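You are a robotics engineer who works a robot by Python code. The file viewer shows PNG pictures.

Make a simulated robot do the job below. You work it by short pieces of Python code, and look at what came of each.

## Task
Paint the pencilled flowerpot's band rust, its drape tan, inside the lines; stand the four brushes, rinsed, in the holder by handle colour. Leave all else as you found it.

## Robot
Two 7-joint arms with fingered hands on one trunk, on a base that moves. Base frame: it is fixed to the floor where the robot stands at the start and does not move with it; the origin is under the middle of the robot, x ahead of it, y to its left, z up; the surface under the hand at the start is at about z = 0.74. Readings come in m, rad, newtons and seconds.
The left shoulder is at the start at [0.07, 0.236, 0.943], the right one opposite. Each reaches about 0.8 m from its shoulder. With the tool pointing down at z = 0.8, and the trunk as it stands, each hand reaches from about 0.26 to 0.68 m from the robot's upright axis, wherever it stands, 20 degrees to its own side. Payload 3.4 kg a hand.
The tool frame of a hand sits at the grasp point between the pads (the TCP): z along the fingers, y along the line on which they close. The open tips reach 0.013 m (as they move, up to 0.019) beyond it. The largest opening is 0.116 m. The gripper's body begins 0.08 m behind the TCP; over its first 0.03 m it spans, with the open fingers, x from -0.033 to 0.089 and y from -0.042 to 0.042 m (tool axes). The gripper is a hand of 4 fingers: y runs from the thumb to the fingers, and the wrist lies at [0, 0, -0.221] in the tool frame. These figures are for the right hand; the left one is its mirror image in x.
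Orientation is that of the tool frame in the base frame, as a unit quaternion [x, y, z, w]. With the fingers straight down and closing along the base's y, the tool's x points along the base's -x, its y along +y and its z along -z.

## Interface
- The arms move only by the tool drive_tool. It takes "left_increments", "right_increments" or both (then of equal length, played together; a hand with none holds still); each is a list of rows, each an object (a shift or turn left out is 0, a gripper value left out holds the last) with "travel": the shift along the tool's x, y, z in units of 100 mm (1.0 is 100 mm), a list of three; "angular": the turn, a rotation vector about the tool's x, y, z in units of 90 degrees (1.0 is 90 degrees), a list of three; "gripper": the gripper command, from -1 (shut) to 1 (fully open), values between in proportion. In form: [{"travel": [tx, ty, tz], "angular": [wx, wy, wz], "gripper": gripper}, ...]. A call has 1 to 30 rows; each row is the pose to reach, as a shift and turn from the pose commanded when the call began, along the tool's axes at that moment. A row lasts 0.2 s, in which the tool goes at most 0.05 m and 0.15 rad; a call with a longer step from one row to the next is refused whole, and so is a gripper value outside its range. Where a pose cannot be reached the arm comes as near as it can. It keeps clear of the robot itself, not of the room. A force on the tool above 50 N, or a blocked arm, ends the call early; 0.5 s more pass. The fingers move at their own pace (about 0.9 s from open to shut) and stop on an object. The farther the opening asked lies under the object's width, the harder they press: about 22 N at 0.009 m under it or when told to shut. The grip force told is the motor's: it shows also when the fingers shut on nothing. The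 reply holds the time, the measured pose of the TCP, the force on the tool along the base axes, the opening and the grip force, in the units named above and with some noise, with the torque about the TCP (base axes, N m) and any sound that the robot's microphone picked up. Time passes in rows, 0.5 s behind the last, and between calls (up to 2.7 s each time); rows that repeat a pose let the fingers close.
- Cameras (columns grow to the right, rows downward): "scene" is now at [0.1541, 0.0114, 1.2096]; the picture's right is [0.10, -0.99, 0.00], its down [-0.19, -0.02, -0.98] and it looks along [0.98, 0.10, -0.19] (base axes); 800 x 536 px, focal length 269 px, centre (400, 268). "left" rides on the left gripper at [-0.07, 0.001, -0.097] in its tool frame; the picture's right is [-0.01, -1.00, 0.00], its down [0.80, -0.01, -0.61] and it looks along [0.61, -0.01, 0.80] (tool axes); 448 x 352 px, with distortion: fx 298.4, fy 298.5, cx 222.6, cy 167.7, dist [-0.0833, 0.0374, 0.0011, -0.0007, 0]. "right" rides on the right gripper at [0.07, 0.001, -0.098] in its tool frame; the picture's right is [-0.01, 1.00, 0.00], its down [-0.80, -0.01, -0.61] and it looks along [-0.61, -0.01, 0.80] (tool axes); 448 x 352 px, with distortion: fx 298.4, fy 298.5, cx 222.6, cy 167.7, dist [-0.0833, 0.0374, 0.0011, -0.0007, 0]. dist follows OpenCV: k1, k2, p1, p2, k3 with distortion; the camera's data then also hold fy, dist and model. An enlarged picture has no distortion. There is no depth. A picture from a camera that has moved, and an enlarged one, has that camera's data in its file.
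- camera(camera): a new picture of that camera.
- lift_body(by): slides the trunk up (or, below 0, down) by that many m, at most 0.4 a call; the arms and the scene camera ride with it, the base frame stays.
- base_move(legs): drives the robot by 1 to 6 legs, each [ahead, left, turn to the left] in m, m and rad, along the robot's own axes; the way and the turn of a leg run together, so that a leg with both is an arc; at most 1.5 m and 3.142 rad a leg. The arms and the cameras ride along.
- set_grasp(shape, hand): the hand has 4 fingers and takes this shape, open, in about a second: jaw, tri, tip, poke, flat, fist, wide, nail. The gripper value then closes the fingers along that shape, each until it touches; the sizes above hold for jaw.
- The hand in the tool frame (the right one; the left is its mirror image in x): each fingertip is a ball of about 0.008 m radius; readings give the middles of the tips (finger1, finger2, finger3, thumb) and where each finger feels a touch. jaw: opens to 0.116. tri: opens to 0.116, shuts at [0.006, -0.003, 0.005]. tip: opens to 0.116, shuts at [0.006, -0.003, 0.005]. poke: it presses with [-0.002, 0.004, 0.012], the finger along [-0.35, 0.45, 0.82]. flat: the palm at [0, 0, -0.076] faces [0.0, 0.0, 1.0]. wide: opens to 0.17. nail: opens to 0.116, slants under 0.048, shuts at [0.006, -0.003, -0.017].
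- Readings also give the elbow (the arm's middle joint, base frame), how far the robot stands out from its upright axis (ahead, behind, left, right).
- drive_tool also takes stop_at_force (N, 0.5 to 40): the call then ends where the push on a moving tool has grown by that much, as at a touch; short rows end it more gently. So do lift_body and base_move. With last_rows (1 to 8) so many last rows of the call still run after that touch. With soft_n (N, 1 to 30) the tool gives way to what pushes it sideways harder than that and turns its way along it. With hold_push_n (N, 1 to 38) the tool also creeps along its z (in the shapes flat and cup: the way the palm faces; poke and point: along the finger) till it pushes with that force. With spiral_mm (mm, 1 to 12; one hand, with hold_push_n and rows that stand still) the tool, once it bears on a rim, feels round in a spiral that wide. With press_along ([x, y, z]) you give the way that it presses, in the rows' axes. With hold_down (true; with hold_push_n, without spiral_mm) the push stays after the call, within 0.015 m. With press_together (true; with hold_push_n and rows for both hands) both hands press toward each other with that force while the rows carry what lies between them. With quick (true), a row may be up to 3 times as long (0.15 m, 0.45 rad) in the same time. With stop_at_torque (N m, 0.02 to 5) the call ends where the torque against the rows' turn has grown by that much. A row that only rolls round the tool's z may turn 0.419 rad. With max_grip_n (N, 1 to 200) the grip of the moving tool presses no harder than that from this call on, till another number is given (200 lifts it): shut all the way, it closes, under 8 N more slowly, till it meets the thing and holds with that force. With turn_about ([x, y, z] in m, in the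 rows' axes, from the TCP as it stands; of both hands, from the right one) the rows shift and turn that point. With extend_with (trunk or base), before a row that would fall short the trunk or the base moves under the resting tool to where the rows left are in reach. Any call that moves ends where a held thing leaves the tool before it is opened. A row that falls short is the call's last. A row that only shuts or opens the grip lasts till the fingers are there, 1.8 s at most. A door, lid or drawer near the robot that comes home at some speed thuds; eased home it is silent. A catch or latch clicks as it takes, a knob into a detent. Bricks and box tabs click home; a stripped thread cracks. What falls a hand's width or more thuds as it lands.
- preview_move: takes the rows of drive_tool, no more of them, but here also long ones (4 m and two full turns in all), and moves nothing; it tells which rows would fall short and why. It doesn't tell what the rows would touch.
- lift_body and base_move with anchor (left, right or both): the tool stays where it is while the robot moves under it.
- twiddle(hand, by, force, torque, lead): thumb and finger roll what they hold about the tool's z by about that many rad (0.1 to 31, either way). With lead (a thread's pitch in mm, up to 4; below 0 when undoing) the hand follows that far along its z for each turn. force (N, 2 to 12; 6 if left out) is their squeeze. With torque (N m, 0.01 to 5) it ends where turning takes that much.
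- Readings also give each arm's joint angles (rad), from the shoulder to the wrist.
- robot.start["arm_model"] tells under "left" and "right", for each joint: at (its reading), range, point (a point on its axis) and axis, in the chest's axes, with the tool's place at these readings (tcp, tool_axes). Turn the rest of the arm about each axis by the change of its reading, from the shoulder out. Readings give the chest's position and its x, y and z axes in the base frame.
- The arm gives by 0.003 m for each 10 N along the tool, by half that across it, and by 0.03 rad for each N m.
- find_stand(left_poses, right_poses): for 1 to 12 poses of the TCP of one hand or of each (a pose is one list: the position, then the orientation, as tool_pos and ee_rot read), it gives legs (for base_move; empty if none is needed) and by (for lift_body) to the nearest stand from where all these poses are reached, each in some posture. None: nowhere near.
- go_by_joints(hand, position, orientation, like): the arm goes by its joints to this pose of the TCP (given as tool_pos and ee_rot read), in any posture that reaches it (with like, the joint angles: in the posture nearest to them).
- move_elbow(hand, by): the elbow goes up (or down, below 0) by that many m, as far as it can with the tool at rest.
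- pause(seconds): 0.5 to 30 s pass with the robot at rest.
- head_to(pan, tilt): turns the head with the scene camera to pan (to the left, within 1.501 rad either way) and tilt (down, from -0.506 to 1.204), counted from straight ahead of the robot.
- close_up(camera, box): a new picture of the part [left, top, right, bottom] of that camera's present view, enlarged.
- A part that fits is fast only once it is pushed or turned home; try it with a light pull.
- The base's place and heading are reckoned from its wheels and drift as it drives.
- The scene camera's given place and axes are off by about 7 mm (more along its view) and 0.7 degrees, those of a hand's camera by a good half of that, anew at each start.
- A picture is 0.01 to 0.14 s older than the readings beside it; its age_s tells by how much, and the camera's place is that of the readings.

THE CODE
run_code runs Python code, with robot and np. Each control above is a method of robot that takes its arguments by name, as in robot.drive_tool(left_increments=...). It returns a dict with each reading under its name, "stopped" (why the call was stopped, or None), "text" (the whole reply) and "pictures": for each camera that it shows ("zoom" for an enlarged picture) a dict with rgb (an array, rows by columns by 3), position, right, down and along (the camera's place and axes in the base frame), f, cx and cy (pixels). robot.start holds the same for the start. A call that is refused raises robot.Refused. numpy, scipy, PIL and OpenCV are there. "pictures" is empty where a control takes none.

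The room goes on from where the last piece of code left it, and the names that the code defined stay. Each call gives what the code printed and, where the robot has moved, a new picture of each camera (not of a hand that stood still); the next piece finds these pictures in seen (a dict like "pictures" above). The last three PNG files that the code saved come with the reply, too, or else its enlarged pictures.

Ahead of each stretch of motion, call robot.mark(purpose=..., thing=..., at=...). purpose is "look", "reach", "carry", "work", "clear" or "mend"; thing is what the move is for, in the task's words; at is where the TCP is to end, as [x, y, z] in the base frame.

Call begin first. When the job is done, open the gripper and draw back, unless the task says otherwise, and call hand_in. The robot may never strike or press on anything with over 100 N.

Request:
begin()

```text
The code runs in /workdir/runs/start0.
time: 0.0
left_tool_pos: [0.4653, 0.3284, 0.9428]
left_ee_rot: [0.0, 1.0, 0.0, 0.0]
left_ft_force: [-0.6, 0.8, -0.1]
left_moment: [-0.01, 0.0, -0.01]
left_gripper_width: 0.1162
left_grasp_force: 0.1
left_shape: jaw
left_fingertips: [[-0.019, 0.0659, 0.0057], [0.0191, 0.0661, 0.005], [0.0191, -0.0666, 0.005], [-0.0189, -0.0667, 0.0052]]
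left_joint angles: [2.094, 1.0, -1.58, 1.51, 1.843, -2.012, 2.142]
left_elbow: [0.2206, 0.4481, 1.0286]
right_tool_pos: [0.4822, -0.1153, 0.959]
right_ee_rot: [0.0, 1.0, -0.001, -0.001]
right_ft_force: [0.7, 0.3, -1.0]
right_moment: [0.02, -0.02, 0.03]
right_gripper_width: 0.1161
right_grasp_force: 0.0
right_shape: jaw
right_fingertips: [[0.0184, 0.0665, 0.0051], [-0.0189, 0.0655, 0.0055], [-0.0197, -0.0661, 0.0047], [0.0195, -0.0652, 0.005]]
right_joint angles: [1.95, 0.443, -1.347, 1.342, 1.841, -2.011, -0.574]
right_elbow: [0.3077, -0.3275, 1.0476]
trunk travel left (down, up): [-0.45, 0.49]
robot x, y, heading: [-0.0018, -0.0006, -0.001]
stands out: [0.561, 0.263, 0.514, 0.399]
chest position: [0.0026, 0.0014, 0.9427]
chest axes: [[1.0, 0.0, -0.0029], [0.0, 1.0, -0.0008], [0.0029, 0.0008, 1.0]]
head pan, tilt: [0.105, 0.188]
at 0 s; pictures: scene, right, left
```

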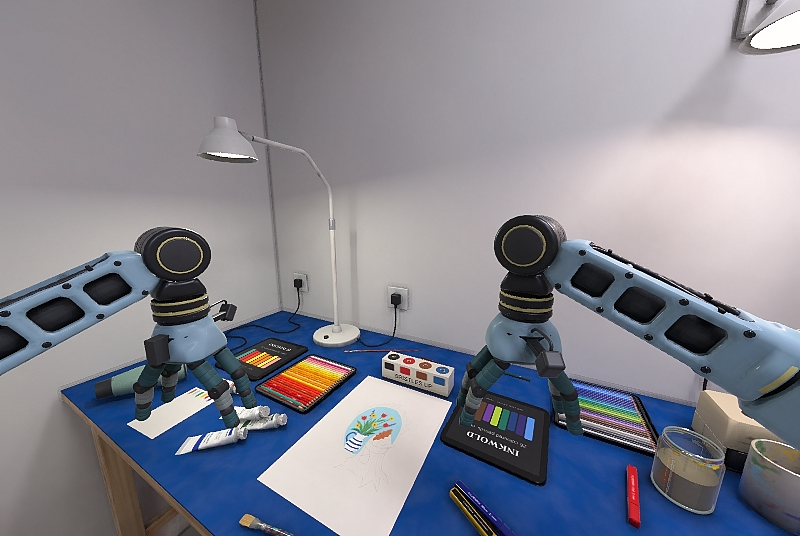

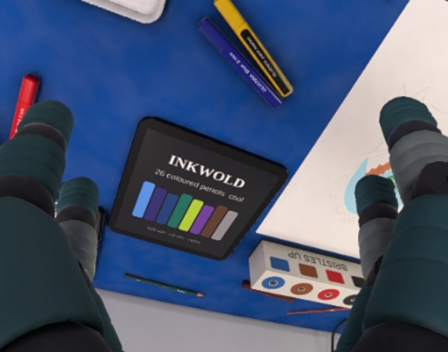

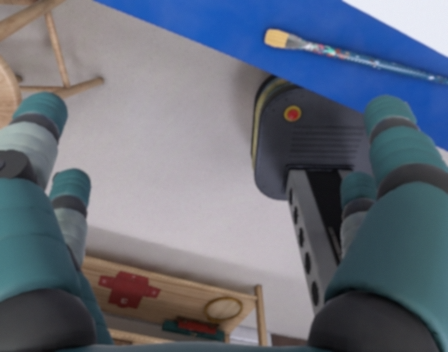

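```python
import numpy as np, cv2
from PIL import Image
print(robot.start.keys())
print(robot.start['arm_model'])
robot.mark(purpose="look", thing="the desk", at=[0.48,-0.115,0.959])
r=robot.head_to(pan=0.0, tilt=0.85)
print(r['text'])
for k,v in r['pictures'].items(): print(k,{a:b for a,b in v.items() if a!='rgb'})
```

```text
dict_keys(['stopped', 'text', 'time', 'left_tool_pos', 'left_ee_rot', 'left_ft_force', 'left_moment', 'left_gripper_width', 'left_grasp_force', 'left_shape', 'left_fingertips', 'left_joint angles', 'left_elbow', 'right_tool_pos', 'right_ee_rot', 'right_ft_force', 'right_moment', 'right_gripper_width', 'right_grasp_force', 'right_shape', 'right_fingertips', 'right_joint angles', 'right_elbow', 'trunk travel left (down, up)', 'robot x, y, heading', 'stands out', 'chest position', 'chest axes', 'head pan, tilt', 'pictures', 'arm_model'])
{'left': {'at': [2.09387, 1.00077, -1.57987, 1.51041, 1.84324, -2.01167, 2.14082], 'range': [[-1.15192, 2.96706], [-0.40143, 2.56563], [-2.56563, 2.56563], [0.03491, 2.51327], [-2.86234, 2.86234], [-2.00713, 2.00713], [-3.00197, 3.00197]], 'point': [[0.0673, 0.1685, 0.0004], [0.0673, 0.2354, 0.0005], [0.1056, 0.3044, 0.0228], [0.2159, 0.4501, 0.0866], [0.3018, 0.4277, 0.1354], [0.4585, 0.3269, 0.2242], [0.4588, 0.327, 0.1692]], 'axis': [[0.0, -1.0, -0.0008], [-0.502, -0.0007, 0.8649], [-0.4668, -0.8417, -0.2716], [0.4954, 0.0056, -0.8686], [-0.7594, 0.4882, -0.43], [-0.5395, -0.842, -0.0032], [-0.0047, -0.0008, 1.0]], 'slides': [False, False, False, False, False, False, False], 'tcp': [0.4595, 0.3271, 0.0028], 'tool_axes': [[-1.0, -0.0002, -0.0047], [-0.0002, 1.0, 0.0008], [0.0047, 0.0008, -1.0]]}, 'right': {'at': [1.94988, 0.44419, -1.34827, 1.34146, 1.84062, -2.01097, -0.57439], 'range': [[-1.15192, 2.96706], [-0.40143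, 2.56563], [-2.56563, 2.56563], [0.03491, 2.51327], [-2.86234, 2.86234], [-2.00713, 2.00713], [-3.00197, 3.00197]], 'point': [[0.0673, -0.1699, 0.0002], [0.0673, -0.2368, 0.0001], [0.136, -0.2721, 0.0277], [0.3052, -0.3292, 0.1025], [0.3741, -0.2731, 0.1511], [0.475, -0.1164, 0.2396], [0.4753, -0.1164, 0.1846]], 'axis': [[0.0, -1.0, -0.0008], [0.3728, 0.0007, -0.9279], [0.8379, -0.43, 0.3363], [-0.4516, -0.2, 0.8695], [0.4891, 0.7596, 0.4288], [0.8396, -0.5431, 0.0045], [0.0054, 0.0001, -1.0]], 'slides': [False, False, False, False, False, False, False], 'tcp': [0.4762, -0.1164, 0.0182], 'tool_axes': [[-1.0, -0.0002, -0.0054], [-0.0002, 1.0, 0.0001], [0.0054, 0.0001, -1.0]]}}
time: 1.4
left_tool_pos: [0.4655, 0.3281, 0.943]
left_ee_rot: [0.0, 1.0, -0.001, 0.0]
left_ft_force: [-0.4, -0.4, 0.0]
left_moment: [0.01, 0.0, 0.02]
left_gripper_width: 0.1162
left_grasp_force: 0.0
left_shape: jaw
left_fingertips: [[-0.019, 0.0659, 0.0057], [0.0191, 0.0661, 0.005], [0.0191, -0.0666, 0.005], [-0.0189, -0.0667, 0.0052]]
left_joint angles: [2.094, 0.998, -1.58, 1.508, 1.845, -2.012, 2.142]
left_elbow: [0.2206, 0.4481, 1.0286]
right_tool_pos: [0.4824, -0.1156, 0.9586]
right_ee_rot: [0.0, 1.0, -0.001, -0.002]
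right_ft_force: [0.5, 0.2, 0.2]
right_moment: [0.04, -0.03, -0.01]
right_gripper_width: 0.1161
right_grasp_force: 0.0
right_shape: jaw
right_fingertips: [[0.0184, 0.0665, 0.0051], [-0.0189, 0.0655, 0.0055], [-0.0197, -0.0661, 0.0047], [0.0195, -0.0652, 0.005]]
right_joint angles: [1.95, 0.445, -1.349, 1.34, 1.84, -2.011, -0.576]
right_elbow: [0.3077, -0.3275, 1.0476]
trunk travel left (down, up): [-0.45, 0.49]
robot x, y, heading: [-0.0018, -0.0006, -0.001]
stands out: [0.561, 0.263, 0.514, 0.399]
chest position: [0.0027, 0.0014, 0.9427]
chest axes: [[1.0, 0.0, -0.0029], [0.0, 1.0, -0.0008], [0.0029, 0.0008, 1.0]]
head pan, tilt: [-0.002, 0.852]
at 1 s; pictures: scene
```

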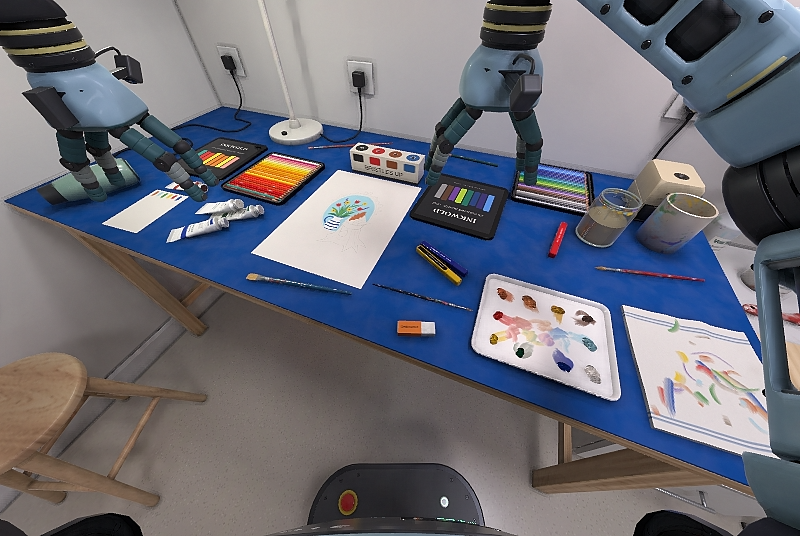

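```python
S0=seen['scene']
print({a:b for a,b in S0.items() if a!='rgb'})
def cu(cam,box,name):
    r=robot.close_up(camera=cam,box=box)
    z=r['pictures']['zoom']
    Image.fromarray(z['rgb']).save(name+'.png')
    return z
z1=cu('scene',[290,170,410,280],'z1')
z2=cu('scene',[330,125,450,205],'z2')
z3=cu('scene',[460,260,640,410],'z3')
print({a:b for a,b in z1.items() if a!='rgb'}, z1['rgb'].shape)
```

```text
{'position': array([1.3680e-01, 7.0000e-04, 1.1461e+00]), 'right': array([-1.6e-03, -1.0e+00,  8.0e-04]), 'down': array([-7.542e-01,  7.000e-04, -6.566e-01]), 'along': array([ 0.6566, -0.0016, -0.7542]), 'f': 269.2, 'cx': 400.0, 'cy': 268.0, 'age_s': 0.03}
{'position': array([1.3680e-01, 7.0000e-04, 1.1461e+00]), 'right': array([-1.6e-03, -1.0e+00,  8.0e-04]), 'down': array([-7.542e-01,  7.000e-04, -6.566e-01]), 'along': array([ 0.6566, -0.0016, -0.7542]), 'f': 1311.9, 'cx': 643.6, 'cy': 477.5, 'age_s': 0.03} (536, 800, 3)
at 1 s; pictures: z1.png, z2.png, z3.png
```

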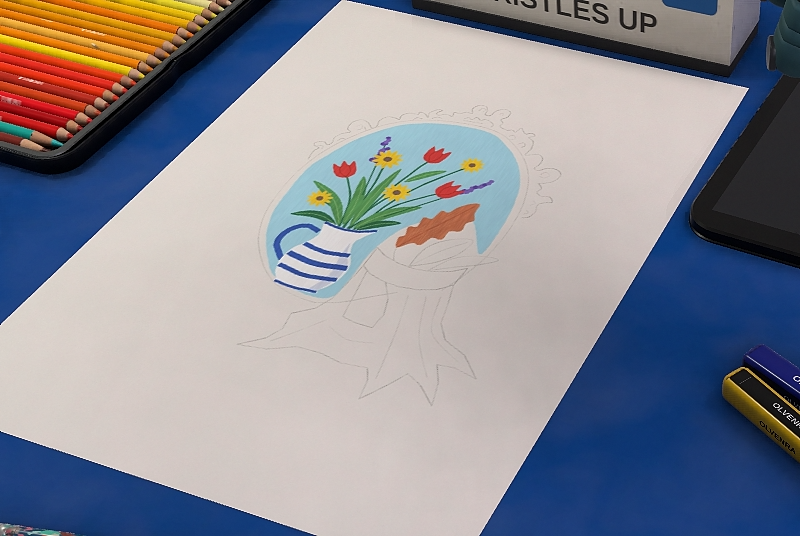

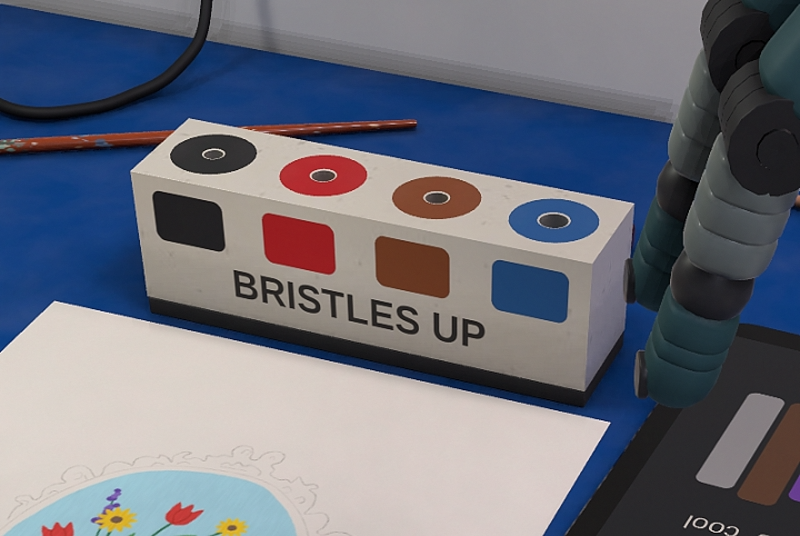

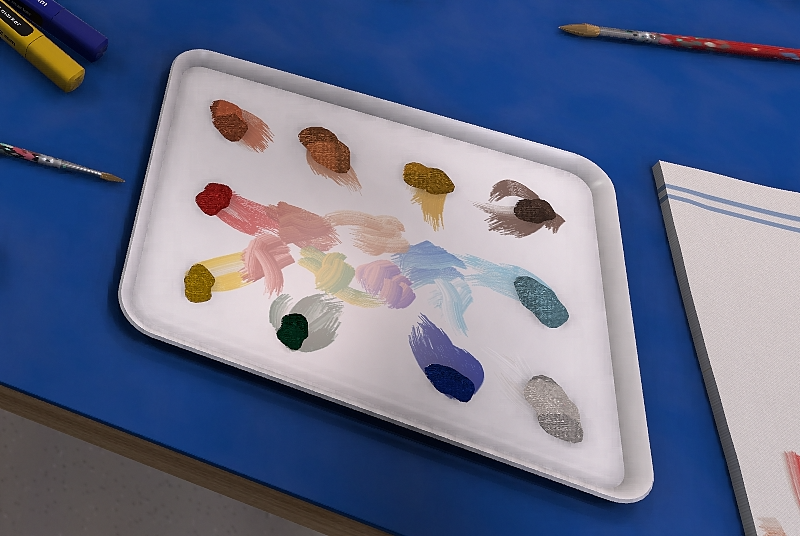

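```python
z4=cu('scene',[90,170,290,260],'z4')
z5=cu('scene',[560,150,740,290],'z5')
z6=cu('scene',[230,250,490,345],'z6')
```

```text
at 1 s; pictures: z4.png, z5.png, z6.png
```

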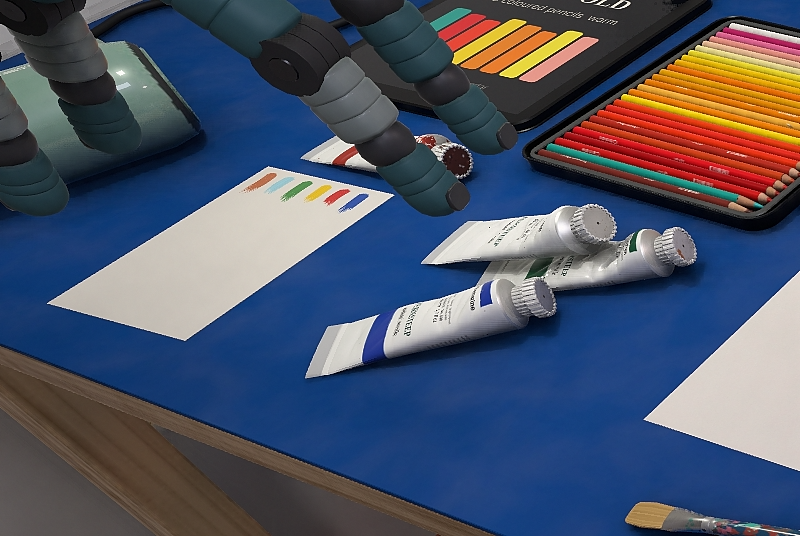

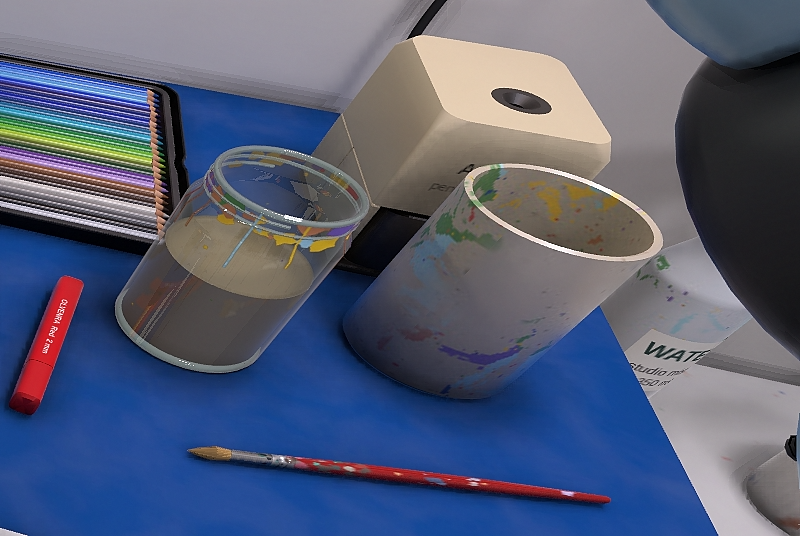

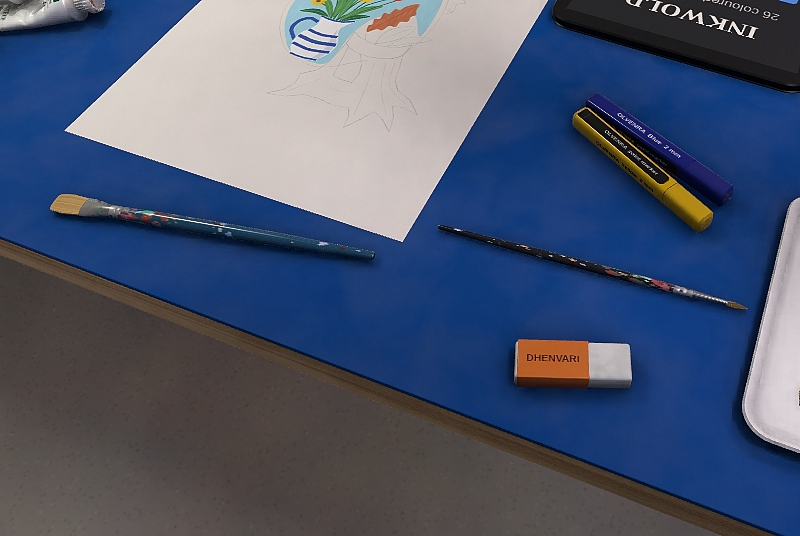

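```python
def ray(P,u,v):
    d=np.array(P['along'])+np.array(P['right'])*(u-P['cx'])/P['f']+np.array(P['down'])*(v-P['cy'])/P.get('fy',P['f'])
    if 'dist' in P and P['dist'] is not None:
        K=np.array([[P['f'],0,P['cx']],[0,P.get('fy',P['f']),P['cy']],[0,0,1]])
        n=cv2.undistortPoints(np.array([[[u,v]]],float),K,np.array(P['dist'],float))[0,0]
        d=np.array(P['along'])+np.array(P['right'])*n[0]+np.array(P['down'])*n[1]
    return np.array(P['position']),d/np.linalg.norm(d)
def onz(P,u,v,z=0.74):
    o,d=ray(P,u,v); return o+d*(z-o[2])/d[2]
def proj(P,X):
    X=np.asarray(X,float); q=X-np.array(P['position'])
    x=q@np.array(P['right']); y=q@np.array(P['down']); z=q@np.array(P['along'])
    x=x/z;y=y/z
    if 'dist' in P and P['dist'] is not None:
        k1,k2,p1,p2,k3=P['dist']; r2=x*x+y*y; f=1+k1*r2+k2*r2*r2+k3*r2**3
        x,y=x*f+2*p1*x*y+p2*(r2+2*x*x), y*f+p1*(r2+2*y*y)+2*p2*x*y
    return np.stack([P['cx']+P['f']*x,P['cy']+P.get('fy',P['f'])*y],-1)
def top(P,x0,x1,y0,y1,res,z=0.74,grid=None):
    # image: up = +x, left = +y
    xs=np.arange(x1,x0,-res); ys=np.arange(y1,y0,-res)
    X,Y=np.meshgrid(xs,ys,indexing='ij')
    uv=proj(P,np.stack([X,Y,np.full_like(X,z)],-1)).astype(np.float32)
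    im=cv2.remap(P['rgb'],uv[...,0],uv[...,1],cv2.INTER_CUBIC)
    if grid:
        im=im.copy()
        for gx in np.arange(np.ceil(x0/grid)*grid,x1,grid):
            r=int(round((x1-gx)/res)); cv2.line(im,(0,r),(8,r),(255,0,0),1); cv2.putText(im,'%.2f'%gx,(10,r+4),0,0.4,(255,0,0),1)
        for gy in np.arange(np.ceil(y0/grid)*grid,y1,grid):
            c=int(round((y1-gy)/res)); cv2.line(im,(c,0),(c,8),(255,0,0),1); cv2.putText(im,'%.2f'%gy,(c-15,20),0,0.4,(255,0,0),1)
    return im
def sv(im,n): Image.fromarray(im).save(n+'.png')
sv(top(S0,0.1,1.1,-0.8,0.9,0.0014,grid=0.1),'t0')
z7=cu('scene',[315,190,395,265],'z7')
z8=cu('scene',[290,120,390,170],'z8')
print(z7['f'])
```

```text
1924.2
at 1 s; pictures: t0.png, z7.png, z8.png
```

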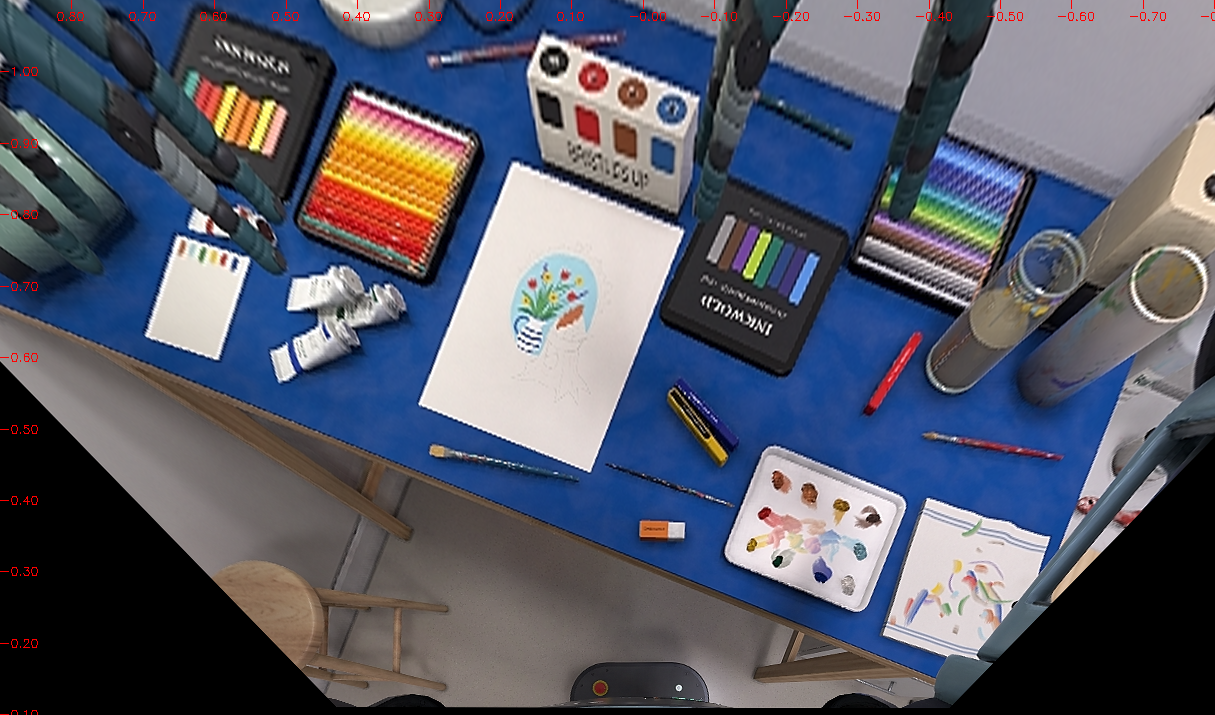

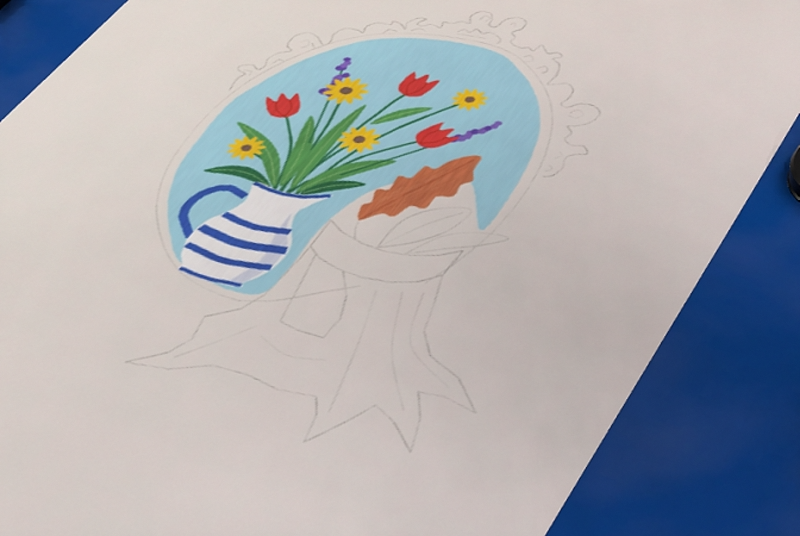

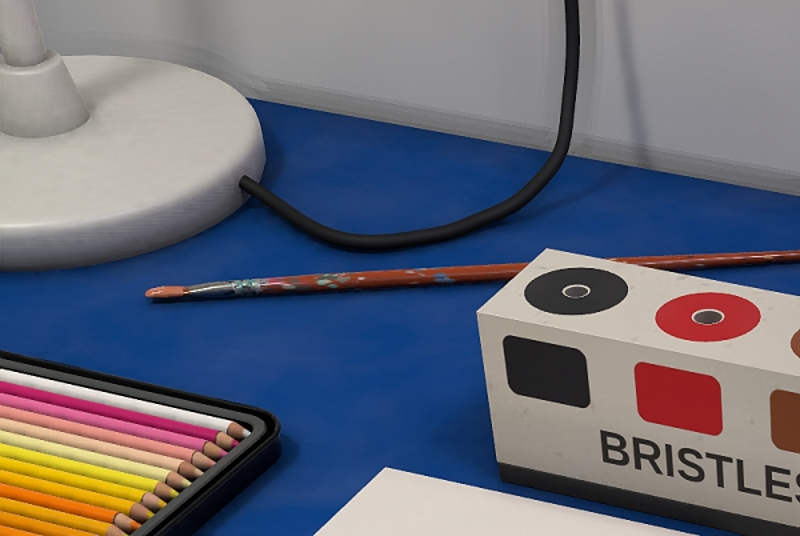

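```python
R0=robot.camera(camera='right')['pictures']['right']
L0=robot.camera(camera='left')['pictures']['left']
print({a:b for a,b in R0.items() if a!='rgb'})
print({a:b for a,b in L0.items() if a!='rgb'})
zr=cu('right',[224,176,448,352],'zr')
zl=cu('left',[224,0,448,176],'zl')
zf=cu('scene',[410,40,570,200],'zf')
print({a:b for a,b in zr.items() if a!='rgb'}, zr['rgb'].shape)
```

```text
{'position': array([ 0.4117, -0.1137,  1.0547]), 'right': array([ 0.0104,  1.    , -0.0027]), 'down': array([ 0.796 , -0.0067,  0.6052]), 'along': array([ 0.6052, -0.0084, -0.796 ]), 'f': 298.4, 'cx': 222.6, 'cy': 167.7, 'fy': 298.5, 'dist': array([-0.0833,  0.0374,  0.0011, -0.0007,  0.    ]), 'model': 'radial', 'age_s': 0.035}
{'position': array([0.5365, 0.3291, 1.0386]), 'right': array([ 7.4e-03, -1.0e+00,  5.0e-04]), 'down': array([-0.7939, -0.0055,  0.608 ]), 'along': array([-0.608 , -0.0049, -0.794 ]), 'f': 298.4, 'cx': 222.6, 'cy': 167.7, 'fy': 298.5, 'dist': array([-0.0833,  0.0374,  0.0011, -0.0007,  0.    ]), 'model': 'radial', 'age_s': 0.038}
{'position': array([ 0.4117, -0.1137,  1.0547]), 'right': array([ 0.0104,  1.    , -0.0027]), 'down': array([ 0.796 , -0.0067,  0.6052]), 'along': array([ 0.6052, -0.0084, -0.796 ]), 'f': 568.7, 'cx': -2.8, 'cy': -15.7, 'age_s': 0.035} (352, 448, 3)
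at 1 s; pictures: zr.png, zl.png, zf.png
```

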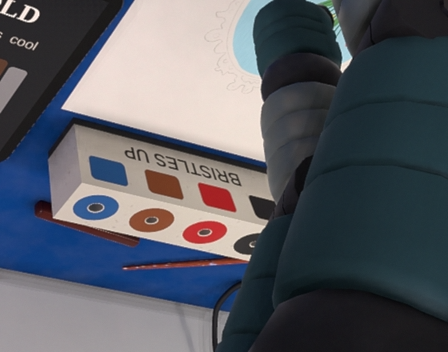

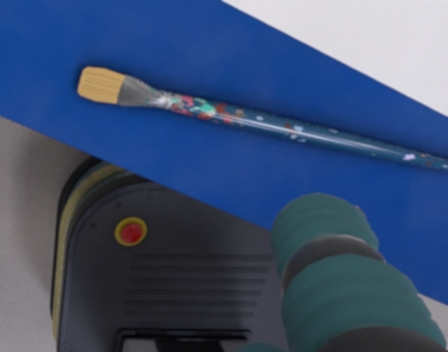

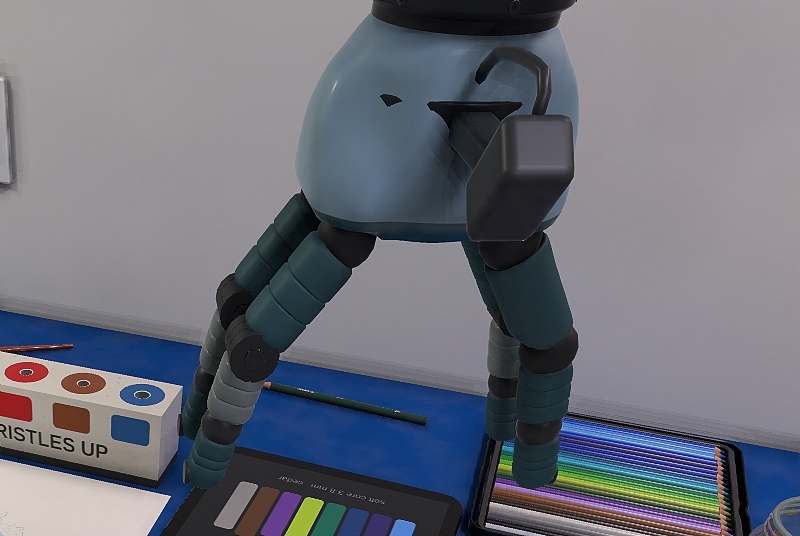

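```python
def tri(*obs):
    A=np.zeros((3,3));b=np.zeros(3)
    rs=[ray(*o) for o in obs]
    for o,d in rs:
        M=np.eye(3)-np.outer(d,d);A+=M;b+=M@o
    X=np.linalg.solve(A,b)
    return X.round(4),[round(float(np.linalg.norm(np.cross(X-o,d))),4) for o,d in rs]
print('paper far right corner',tri((z1,749,88),(zr,62,108)), tri((z2,610,422),(zr,62,108)))
print('blue hole',tri((z2,554,220),(zr,95,208)))
print('brown hole',tri((z2,436,198),(zr,151,220)))
print('red hole',tri((z2,323,176),(zr,205,232)))
print('brown handle end',tri((z2,416,124),(zr,123,268)))
print('blue brush tip',tri((z6,51,204),(zl,79,81)))
for n,P,uv in [('paper',z6,(65,131)),('paper',z6,(402,241)),('paper',z1,(749,88)),('paper',z2,(55,301)),('blue tip',z6,(51,204)),('blue end',z6,(375,255)),('black end',z6,(438,227)),('black tip',z6,(747,309)),('red tip',z5,(188,452)),('red end',z5,(611,499)),('brown tip',z8,(146,293)),('brown end',z2,(416,124))]:
    print(n,onz(P,*uv).round(4))
sv(top(z7,0.5,0.78,-0.02,0.26,0.0003,grid=0.02),'t1')
```

```text
paper far right corner (array([ 0.7997, -0.0616,  0.7245]), [0.0006, 0.0006]) (array([ 0.8009, -0.0613,  0.7235]), [0.0007, 0.0007])
blue hole (array([ 0.8531, -0.0366,  0.7863]), [0.0004, 0.0004])
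brown hole (array([0.8678, 0.0123, 0.7886]), [0.0006, 0.0006])
red hole (array([0.8806, 0.06  , 0.7921]), [0.0008, 0.0008])
brown handle end (array([1.0802, 0.0256, 0.7246]), [0.0009, 0.0009])
blue brush tip (array([0.4656, 0.2914, 0.7456]), [0.0033, 0.0033])
paper [0.5324 0.3125 0.74  ]
paper [0.4389 0.0737 0.74  ]
paper [ 0.7762 -0.059   0.74  ]
paper [0.8711 0.18   0.74  ]
blue tip [0.4682 0.2982 0.74  ]
blue end [0.4285 0.0889 0.74  ]
black end [0.4496 0.0525 0.74  ]
black tip [ 0.3904 -0.1279  0.74  ]
red tip [ 0.4899 -0.3896  0.74  ]
red end [ 0.4583 -0.5876  0.74  ]
brown tip [1.0094 0.2985 0.74  ]
brown end [1.0437 0.0244 0.74  ]
at 1 s; pictures: t1.png
```

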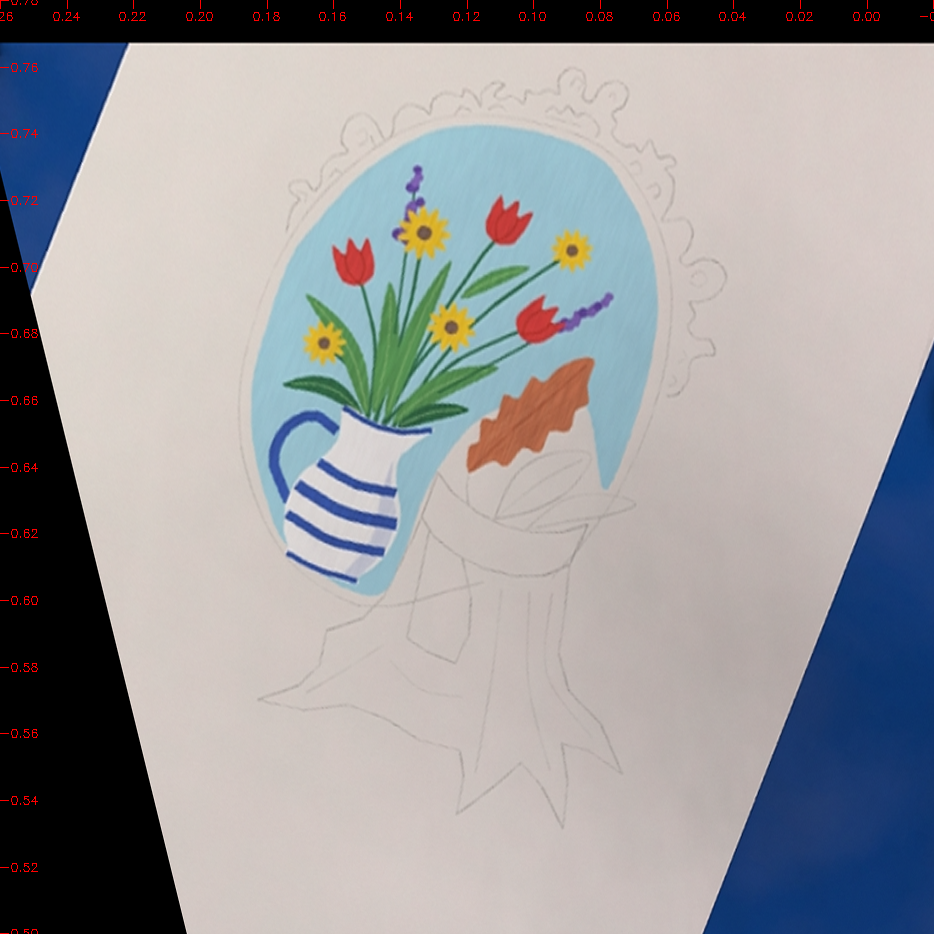

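```python
def multi(cam,box,n=4):
    zs=[robot.close_up(camera=cam,box=box)['pictures']['zoom'] for _ in range(n)]
    z=dict(zs[0]); z['rgb']=np.mean([q['rgb'].astype(np.float32) for q in zs],0).astype(np.float32)
    return z
zz=multi('scene',[310,205,385,260],4)
print(zz['f'])
def enh(im,lo=0.75,hi=1.02,k=41):
    g=im.astype(np.float32).mean(2)
    bg=cv2.medianBlur(np.clip(g,0,255).astype(np.uint8),k).astype(np.float32)
    bg=cv2.GaussianBlur(bg,(0,0),3)
    return (np.clip((g/np.maximum(bg,1)-lo)/(hi-lo),0,1)*255).astype(np.uint8)
t=top(zz,0.52,0.68,0.04,0.2,0.00016)
sv(enh(t),'t2')
```

```text
2623.9
at 1 s; pictures: t2.png
```

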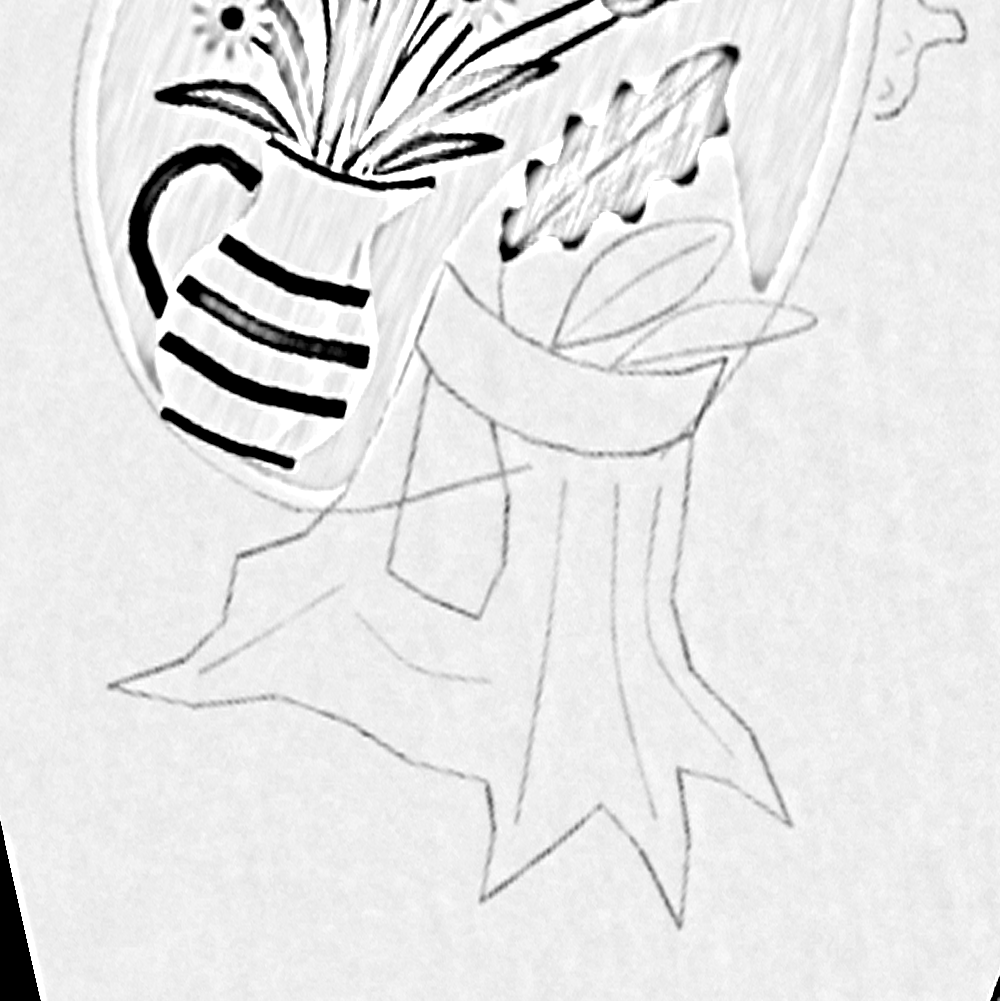

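```python
zp=multi('scene',[490,280,570,333],3); sv(zp['rgb'].astype(np.uint8),'zp')
zq=multi('scene',[530,295,610,348],3); sv(zq['rgb'].astype(np.uint8),'zq')
zs=multi('scene',[140,180,200,220],3); sv(zs['rgb'].astype(np.uint8),'zs')
```

```text
at 1 s; pictures: zp.png, zq.png, zs.png
```

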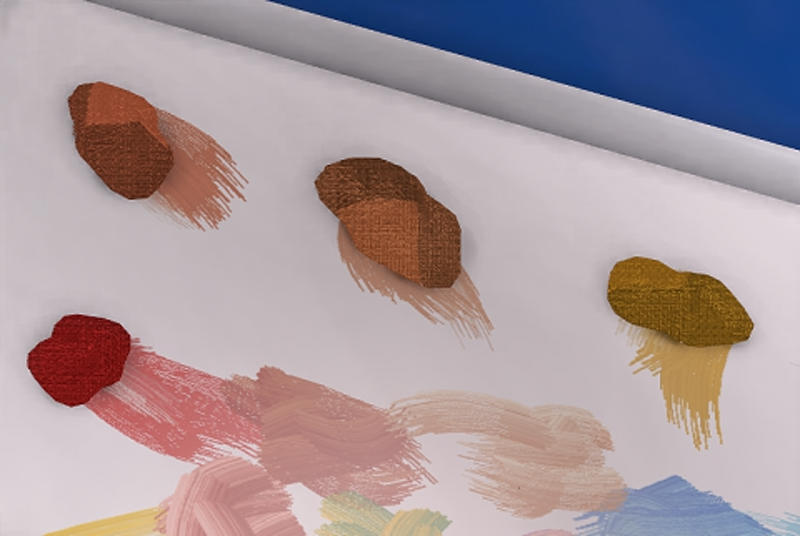

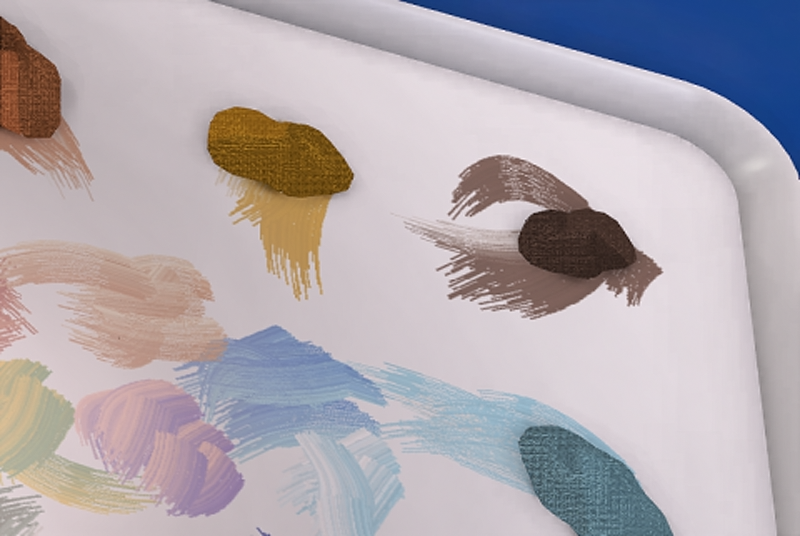

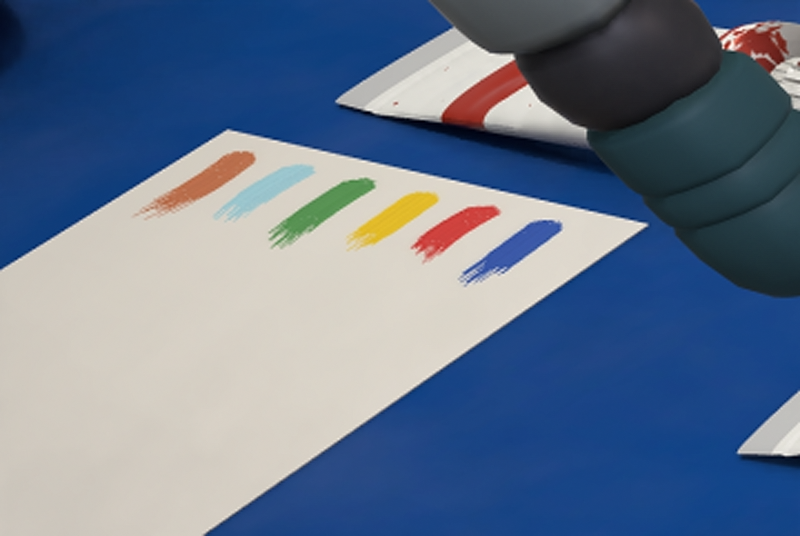

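```python
print('estop',tri((L0,292,114),(S0,348,502)))
robot.mark(purpose="look", thing="the water jar and the red brush", at=[0.48,-0.115,0.959])
r=robot.head_to(pan=-0.6, tilt=0.85)
S1=r['pictures']['scene']
print({a:b for a,b in S1.items() if a!='rgb'})
```

```text
estop (array([0.1391, 0.1267, 0.2644]), [0.0023, 0.0023])
Traceback (most recent call last):
  File "code9", line 5, in <module>
    S1=r['pictures']['scene']
       ~~~~~~~~~~~~~^^^^^^^^^
KeyError: 'scene'
at 3 s; pictures: scene
```

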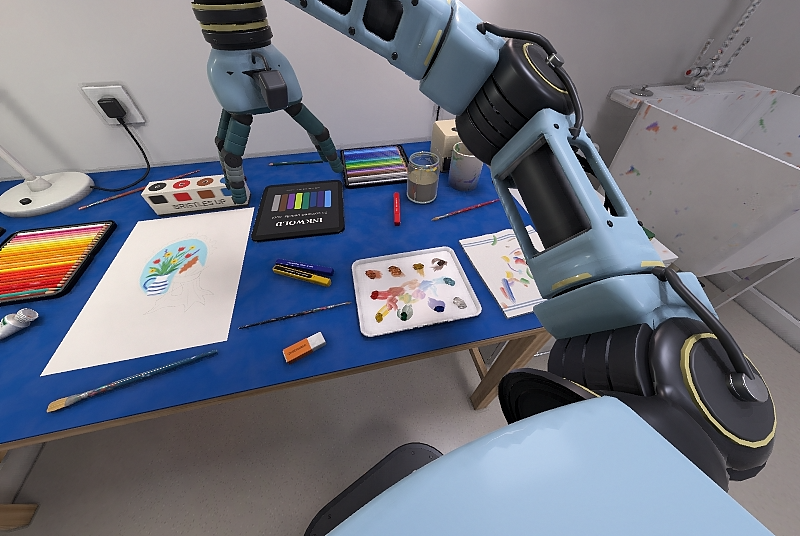

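```python
S1=seen['scene']
print({a:b for a,b in S1.items() if a!='rgb'})
y1=cu('scene',[385,130,505,230],'y1')
y2=cu('scene',[420,180,510,240],'y2')
y3=cu('scene',[230,280,360,345],'y3')
```

```text
{'position': array([ 0.1223, -0.0462,  1.1461]), 'right': array([-0.5633, -0.8262,  0.0023]), 'down': array([-0.6235,  0.4233, -0.6572]), 'along': array([ 0.5421, -0.3717, -0.7537]), 'f': 269.2, 'cx': 400.0, 'cy': 268.0, 'age_s': 0.025}
at 3 s; pictures: y1.png, y2.png, y3.png
```

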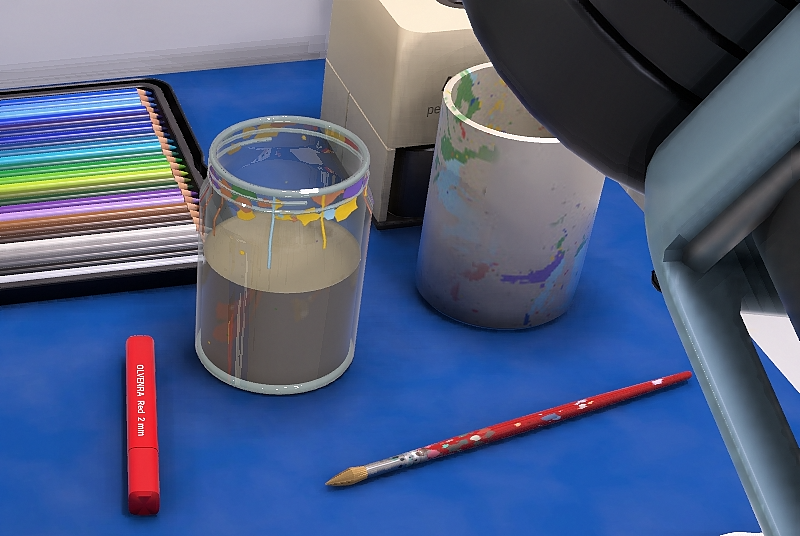

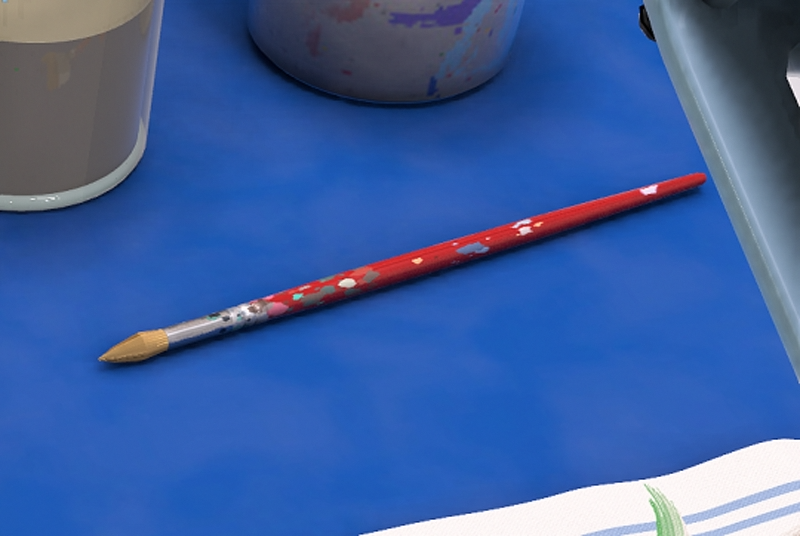

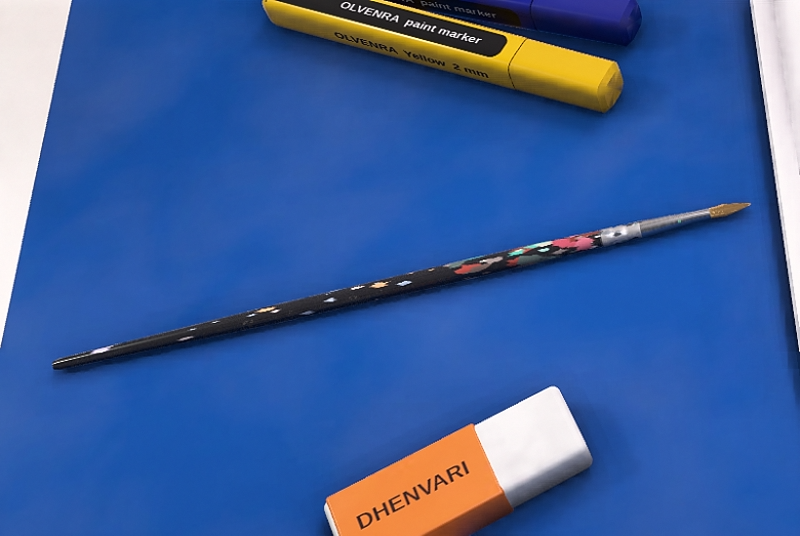

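```python
from scipy.optimize import least_squares
from scipy.spatial.transform import Rotation as Rot
def circfit(P,pts,z):
    X=np.array([onz(P,u,v,z)[:2] for u,v in pts])
    f=lambda p: np.linalg.norm(X-p[:2],axis=1)-p[2]
    s=least_squares(f,[*X.mean(0),0.04]); return s.x.round(4),np.abs(s.fun).max().round(4)
ZT=0.735
print('bottom',circfit(y1,[(196,350),(215,377),(280,394),(335,379),(357,345)],ZT+0.002))
for z in [0.82,0.83,0.84,0.85,0.86]:
    print(z,'rim',circfit(y1,[(208,152),(370,157),(290,197),(290,116),(232,184),(345,186),(232,126),(347,128)],z))
for z in [0.78,0.79,0.80,0.81]:
    print(z,'water',circfit(y1,[(203,250),(360,255),(280,293),(230,283),(335,283)],z))
print('cup bottom',circfit(y1,[(416,280),(440,314),(500,330),(550,322),(576,292)],ZT+0.002))
for z in [0.83,0.84,0.85,0.86]:
    print(z,'cup rim',circfit(z5,[(464,183),(510,163),(600,185),(663,240),(620,261),(520,235)],z))
for n,P,uv in [('red tip',y2,(98,360)),('red ferrule start',y2,(166,341)),('red ferrule end',y2,(266,310)),('red end',y2,(706,178)),('black end',y3,(53,365)),('black tip',y3,(751,205)),('black fer',y3,(710,213)),('black fer end',y3,(603,237))]:
    print(n,onz(P,*uv,ZT+0.004).round(4))
t=top(y2,0.44,0.52,-0.61,-0.37,0.0002,z=ZT+0.004,grid=0.01); sv(t,'t3')
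t=top(y3,0.37,0.47,-0.15,0.09,0.0002,z=ZT+0.003,grid=0.01); sv(t,'t4')
```

```text
bottom (array([ 0.5977, -0.4411,  0.0399]), np.float64(0.0008))
0.82 rim (array([ 0.6205, -0.4599,  0.0381]), np.float64(0.001))
0.83 rim (array([ 0.6052, -0.4472,  0.037 ]), np.float64(0.001))
0.84 rim (array([ 0.59  , -0.4345,  0.0358]), np.float64(0.001))
0.85 rim (array([ 0.5747, -0.4218,  0.0346]), np.float64(0.0009))
0.86 rim (array([ 0.5594, -0.4091,  0.0335]), np.float64(0.0009))
0.78 water (array([ 0.6094, -0.4498,  0.0375]), np.float64(0.0007))
0.79 water (array([ 0.5961, -0.4388,  0.0365]), np.float64(0.0007))
0.8 water (array([ 0.5828, -0.4278,  0.0354]), np.float64(0.0007))
0.81 water (array([ 0.5695, -0.4168,  0.0344]), np.float64(0.0007))
cup bottom (array([ 0.577 , -0.5685,  0.041 ]), np.float64(0.0005))
0.83 cup rim (array([ 0.5761, -0.5726,  0.0416]), np.float64(0.0003))
0.84 cup rim (array([ 0.5622, -0.5545,  0.0403]), np.float64(0.0002))
0.85 cup rim (array([ 0.5483, -0.5364,  0.039 ]), np.float64(0.0002))
0.86 cup rim (array([ 0.5344, -0.5182,  0.0377]), np.float64(0.0002))
red tip [ 0.4977 -0.3924  0.739 ]
red ferrule start [ 0.4937 -0.4126  0.739 ]
red ferrule end [ 0.4888 -0.4438  0.739 ]
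red end [ 0.4637 -0.5903  0.739 ]
black end [0.4563 0.0523 0.739 ]
black tip [ 0.396  -0.1291  0.739 ]
black fer [ 0.4002 -0.1179  0.739 ]
black fer end [ 0.4101 -0.0886  0.739 ]
at 3 s; pictures: t3.png, t4.png
```

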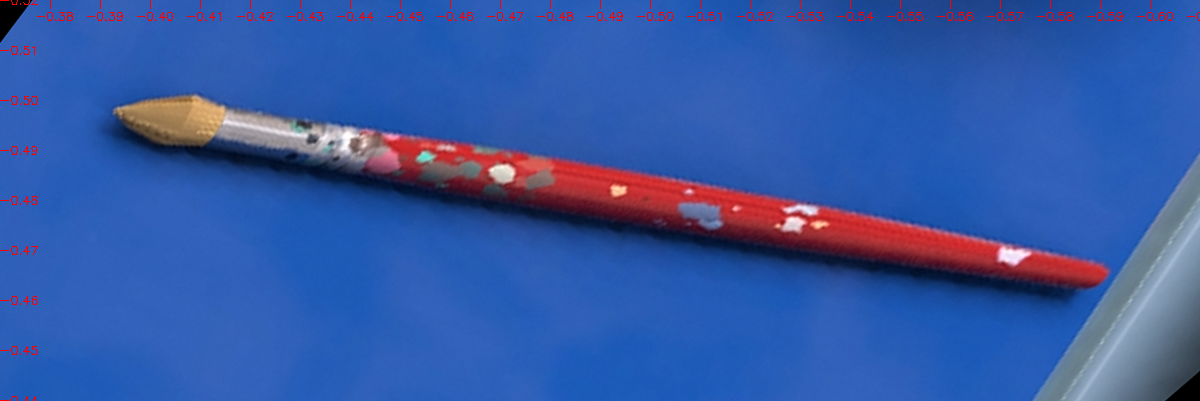

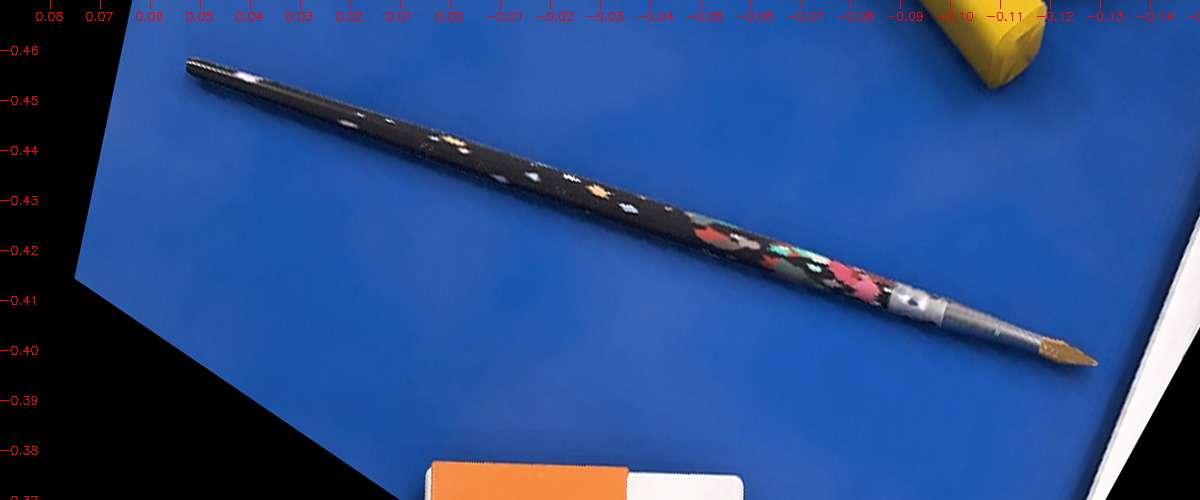

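```python
f1=multi('scene',[205,165,265,215],3); sv(f1['rgb'].astype(np.uint8),'f1')
f2=multi('scene',[305,135,365,185],3); sv(f2['rgb'].astype(np.uint8),'f2')
f3=multi('scene',[135,165,235,225],3); sv(f3['rgb'].astype(np.uint8),'f3')
AM=robot.start['arm_model']
def fk(hand,q,full=False):
    m=AM[hand]; R=np.eye(3); t=np.zeros(3); pts=[];axs=[]
    for i in range(7):
        a=np.array(m['axis'][i]); a=a/np.linalg.norm(a); p=np.array(m['point'][i])
        pts.append(R@p+t); axs.append(R@a)
        Ri=Rot.from_rotvec(a*(q[i]-m['at'][i])).as_matrix()
        t=R@(p-Ri@p)+t; R=R@Ri
    P=R@np.array(m['tcp'])+t; T=R@np.array(m['tool_axes']).T
    return (P,T,np.array(pts),np.array(axs)) if full else (P,T)
print(fk('right',AM['right']['at']))
print(fk('right',[0,0,0,0,0,0,0],True))
```

```text
(array([ 0.4762, -0.1164,  0.0182]), array([[-1.0e+00, -2.0e-04,  5.4e-03],
       [-2.0e-04,  1.0e+00,  1.0e-04],
       [-5.4e-03,  1.0e-04, -1.0e+00]]))
(array([ 0.06968005, -0.23615907, -0.79819804]), array([[ 1.43758807e-04,  9.99995736e-01,  2.92424491e-03],
       [ 1.00001423e+00, -1.46771588e-04,  8.45828908e-04],
       [ 8.46272910e-04,  2.92515919e-03, -1.00000995e+00]]), array([[ 6.73000000e-02, -1.69900000e-01,  2.00000000e-04],
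       [ 6.72568199e-02, -2.36800051e-01,  1.63680783e-04],
       [ 6.75217913e-02, -2.36768827e-01, -8.18574678e-02],
       [ 9.67508149e-02, -2.36658402e-01, -2.73246449e-01],
       [ 6.84202651e-02, -2.36499558e-01, -3.70476767e-01],
       [ 6.90522492e-02, -2.36339397e-01, -5.76795755e-01],
       [ 6.92100934e-02, -2.36298382e-01, -6.31796331e-01]]), array([[ 0.00000000e+00, -9.99999680e-01, -7.99999744e-04],
       [-9.99995662e-01, -3.99641671e-05, -2.94535341e-03],
       [ 2.92997042e-03,  8.12978376e-04, -9.99995377e-01],
       [-2.03768657e-05, -9.99999655e-01, -8.30251234e-04],
       [ 2.88326041e-03,  7.86150217e-04, -9.99995534e-01],
       [-1.08865943e-04, -9.99999653e-01, -8.25667787e-04],
       [ 2.92420226e-03,  8.45816572e-04, -9.99995367e-01]]))
at 3 s; pictures: f1.png, f2.png, f3.png
```

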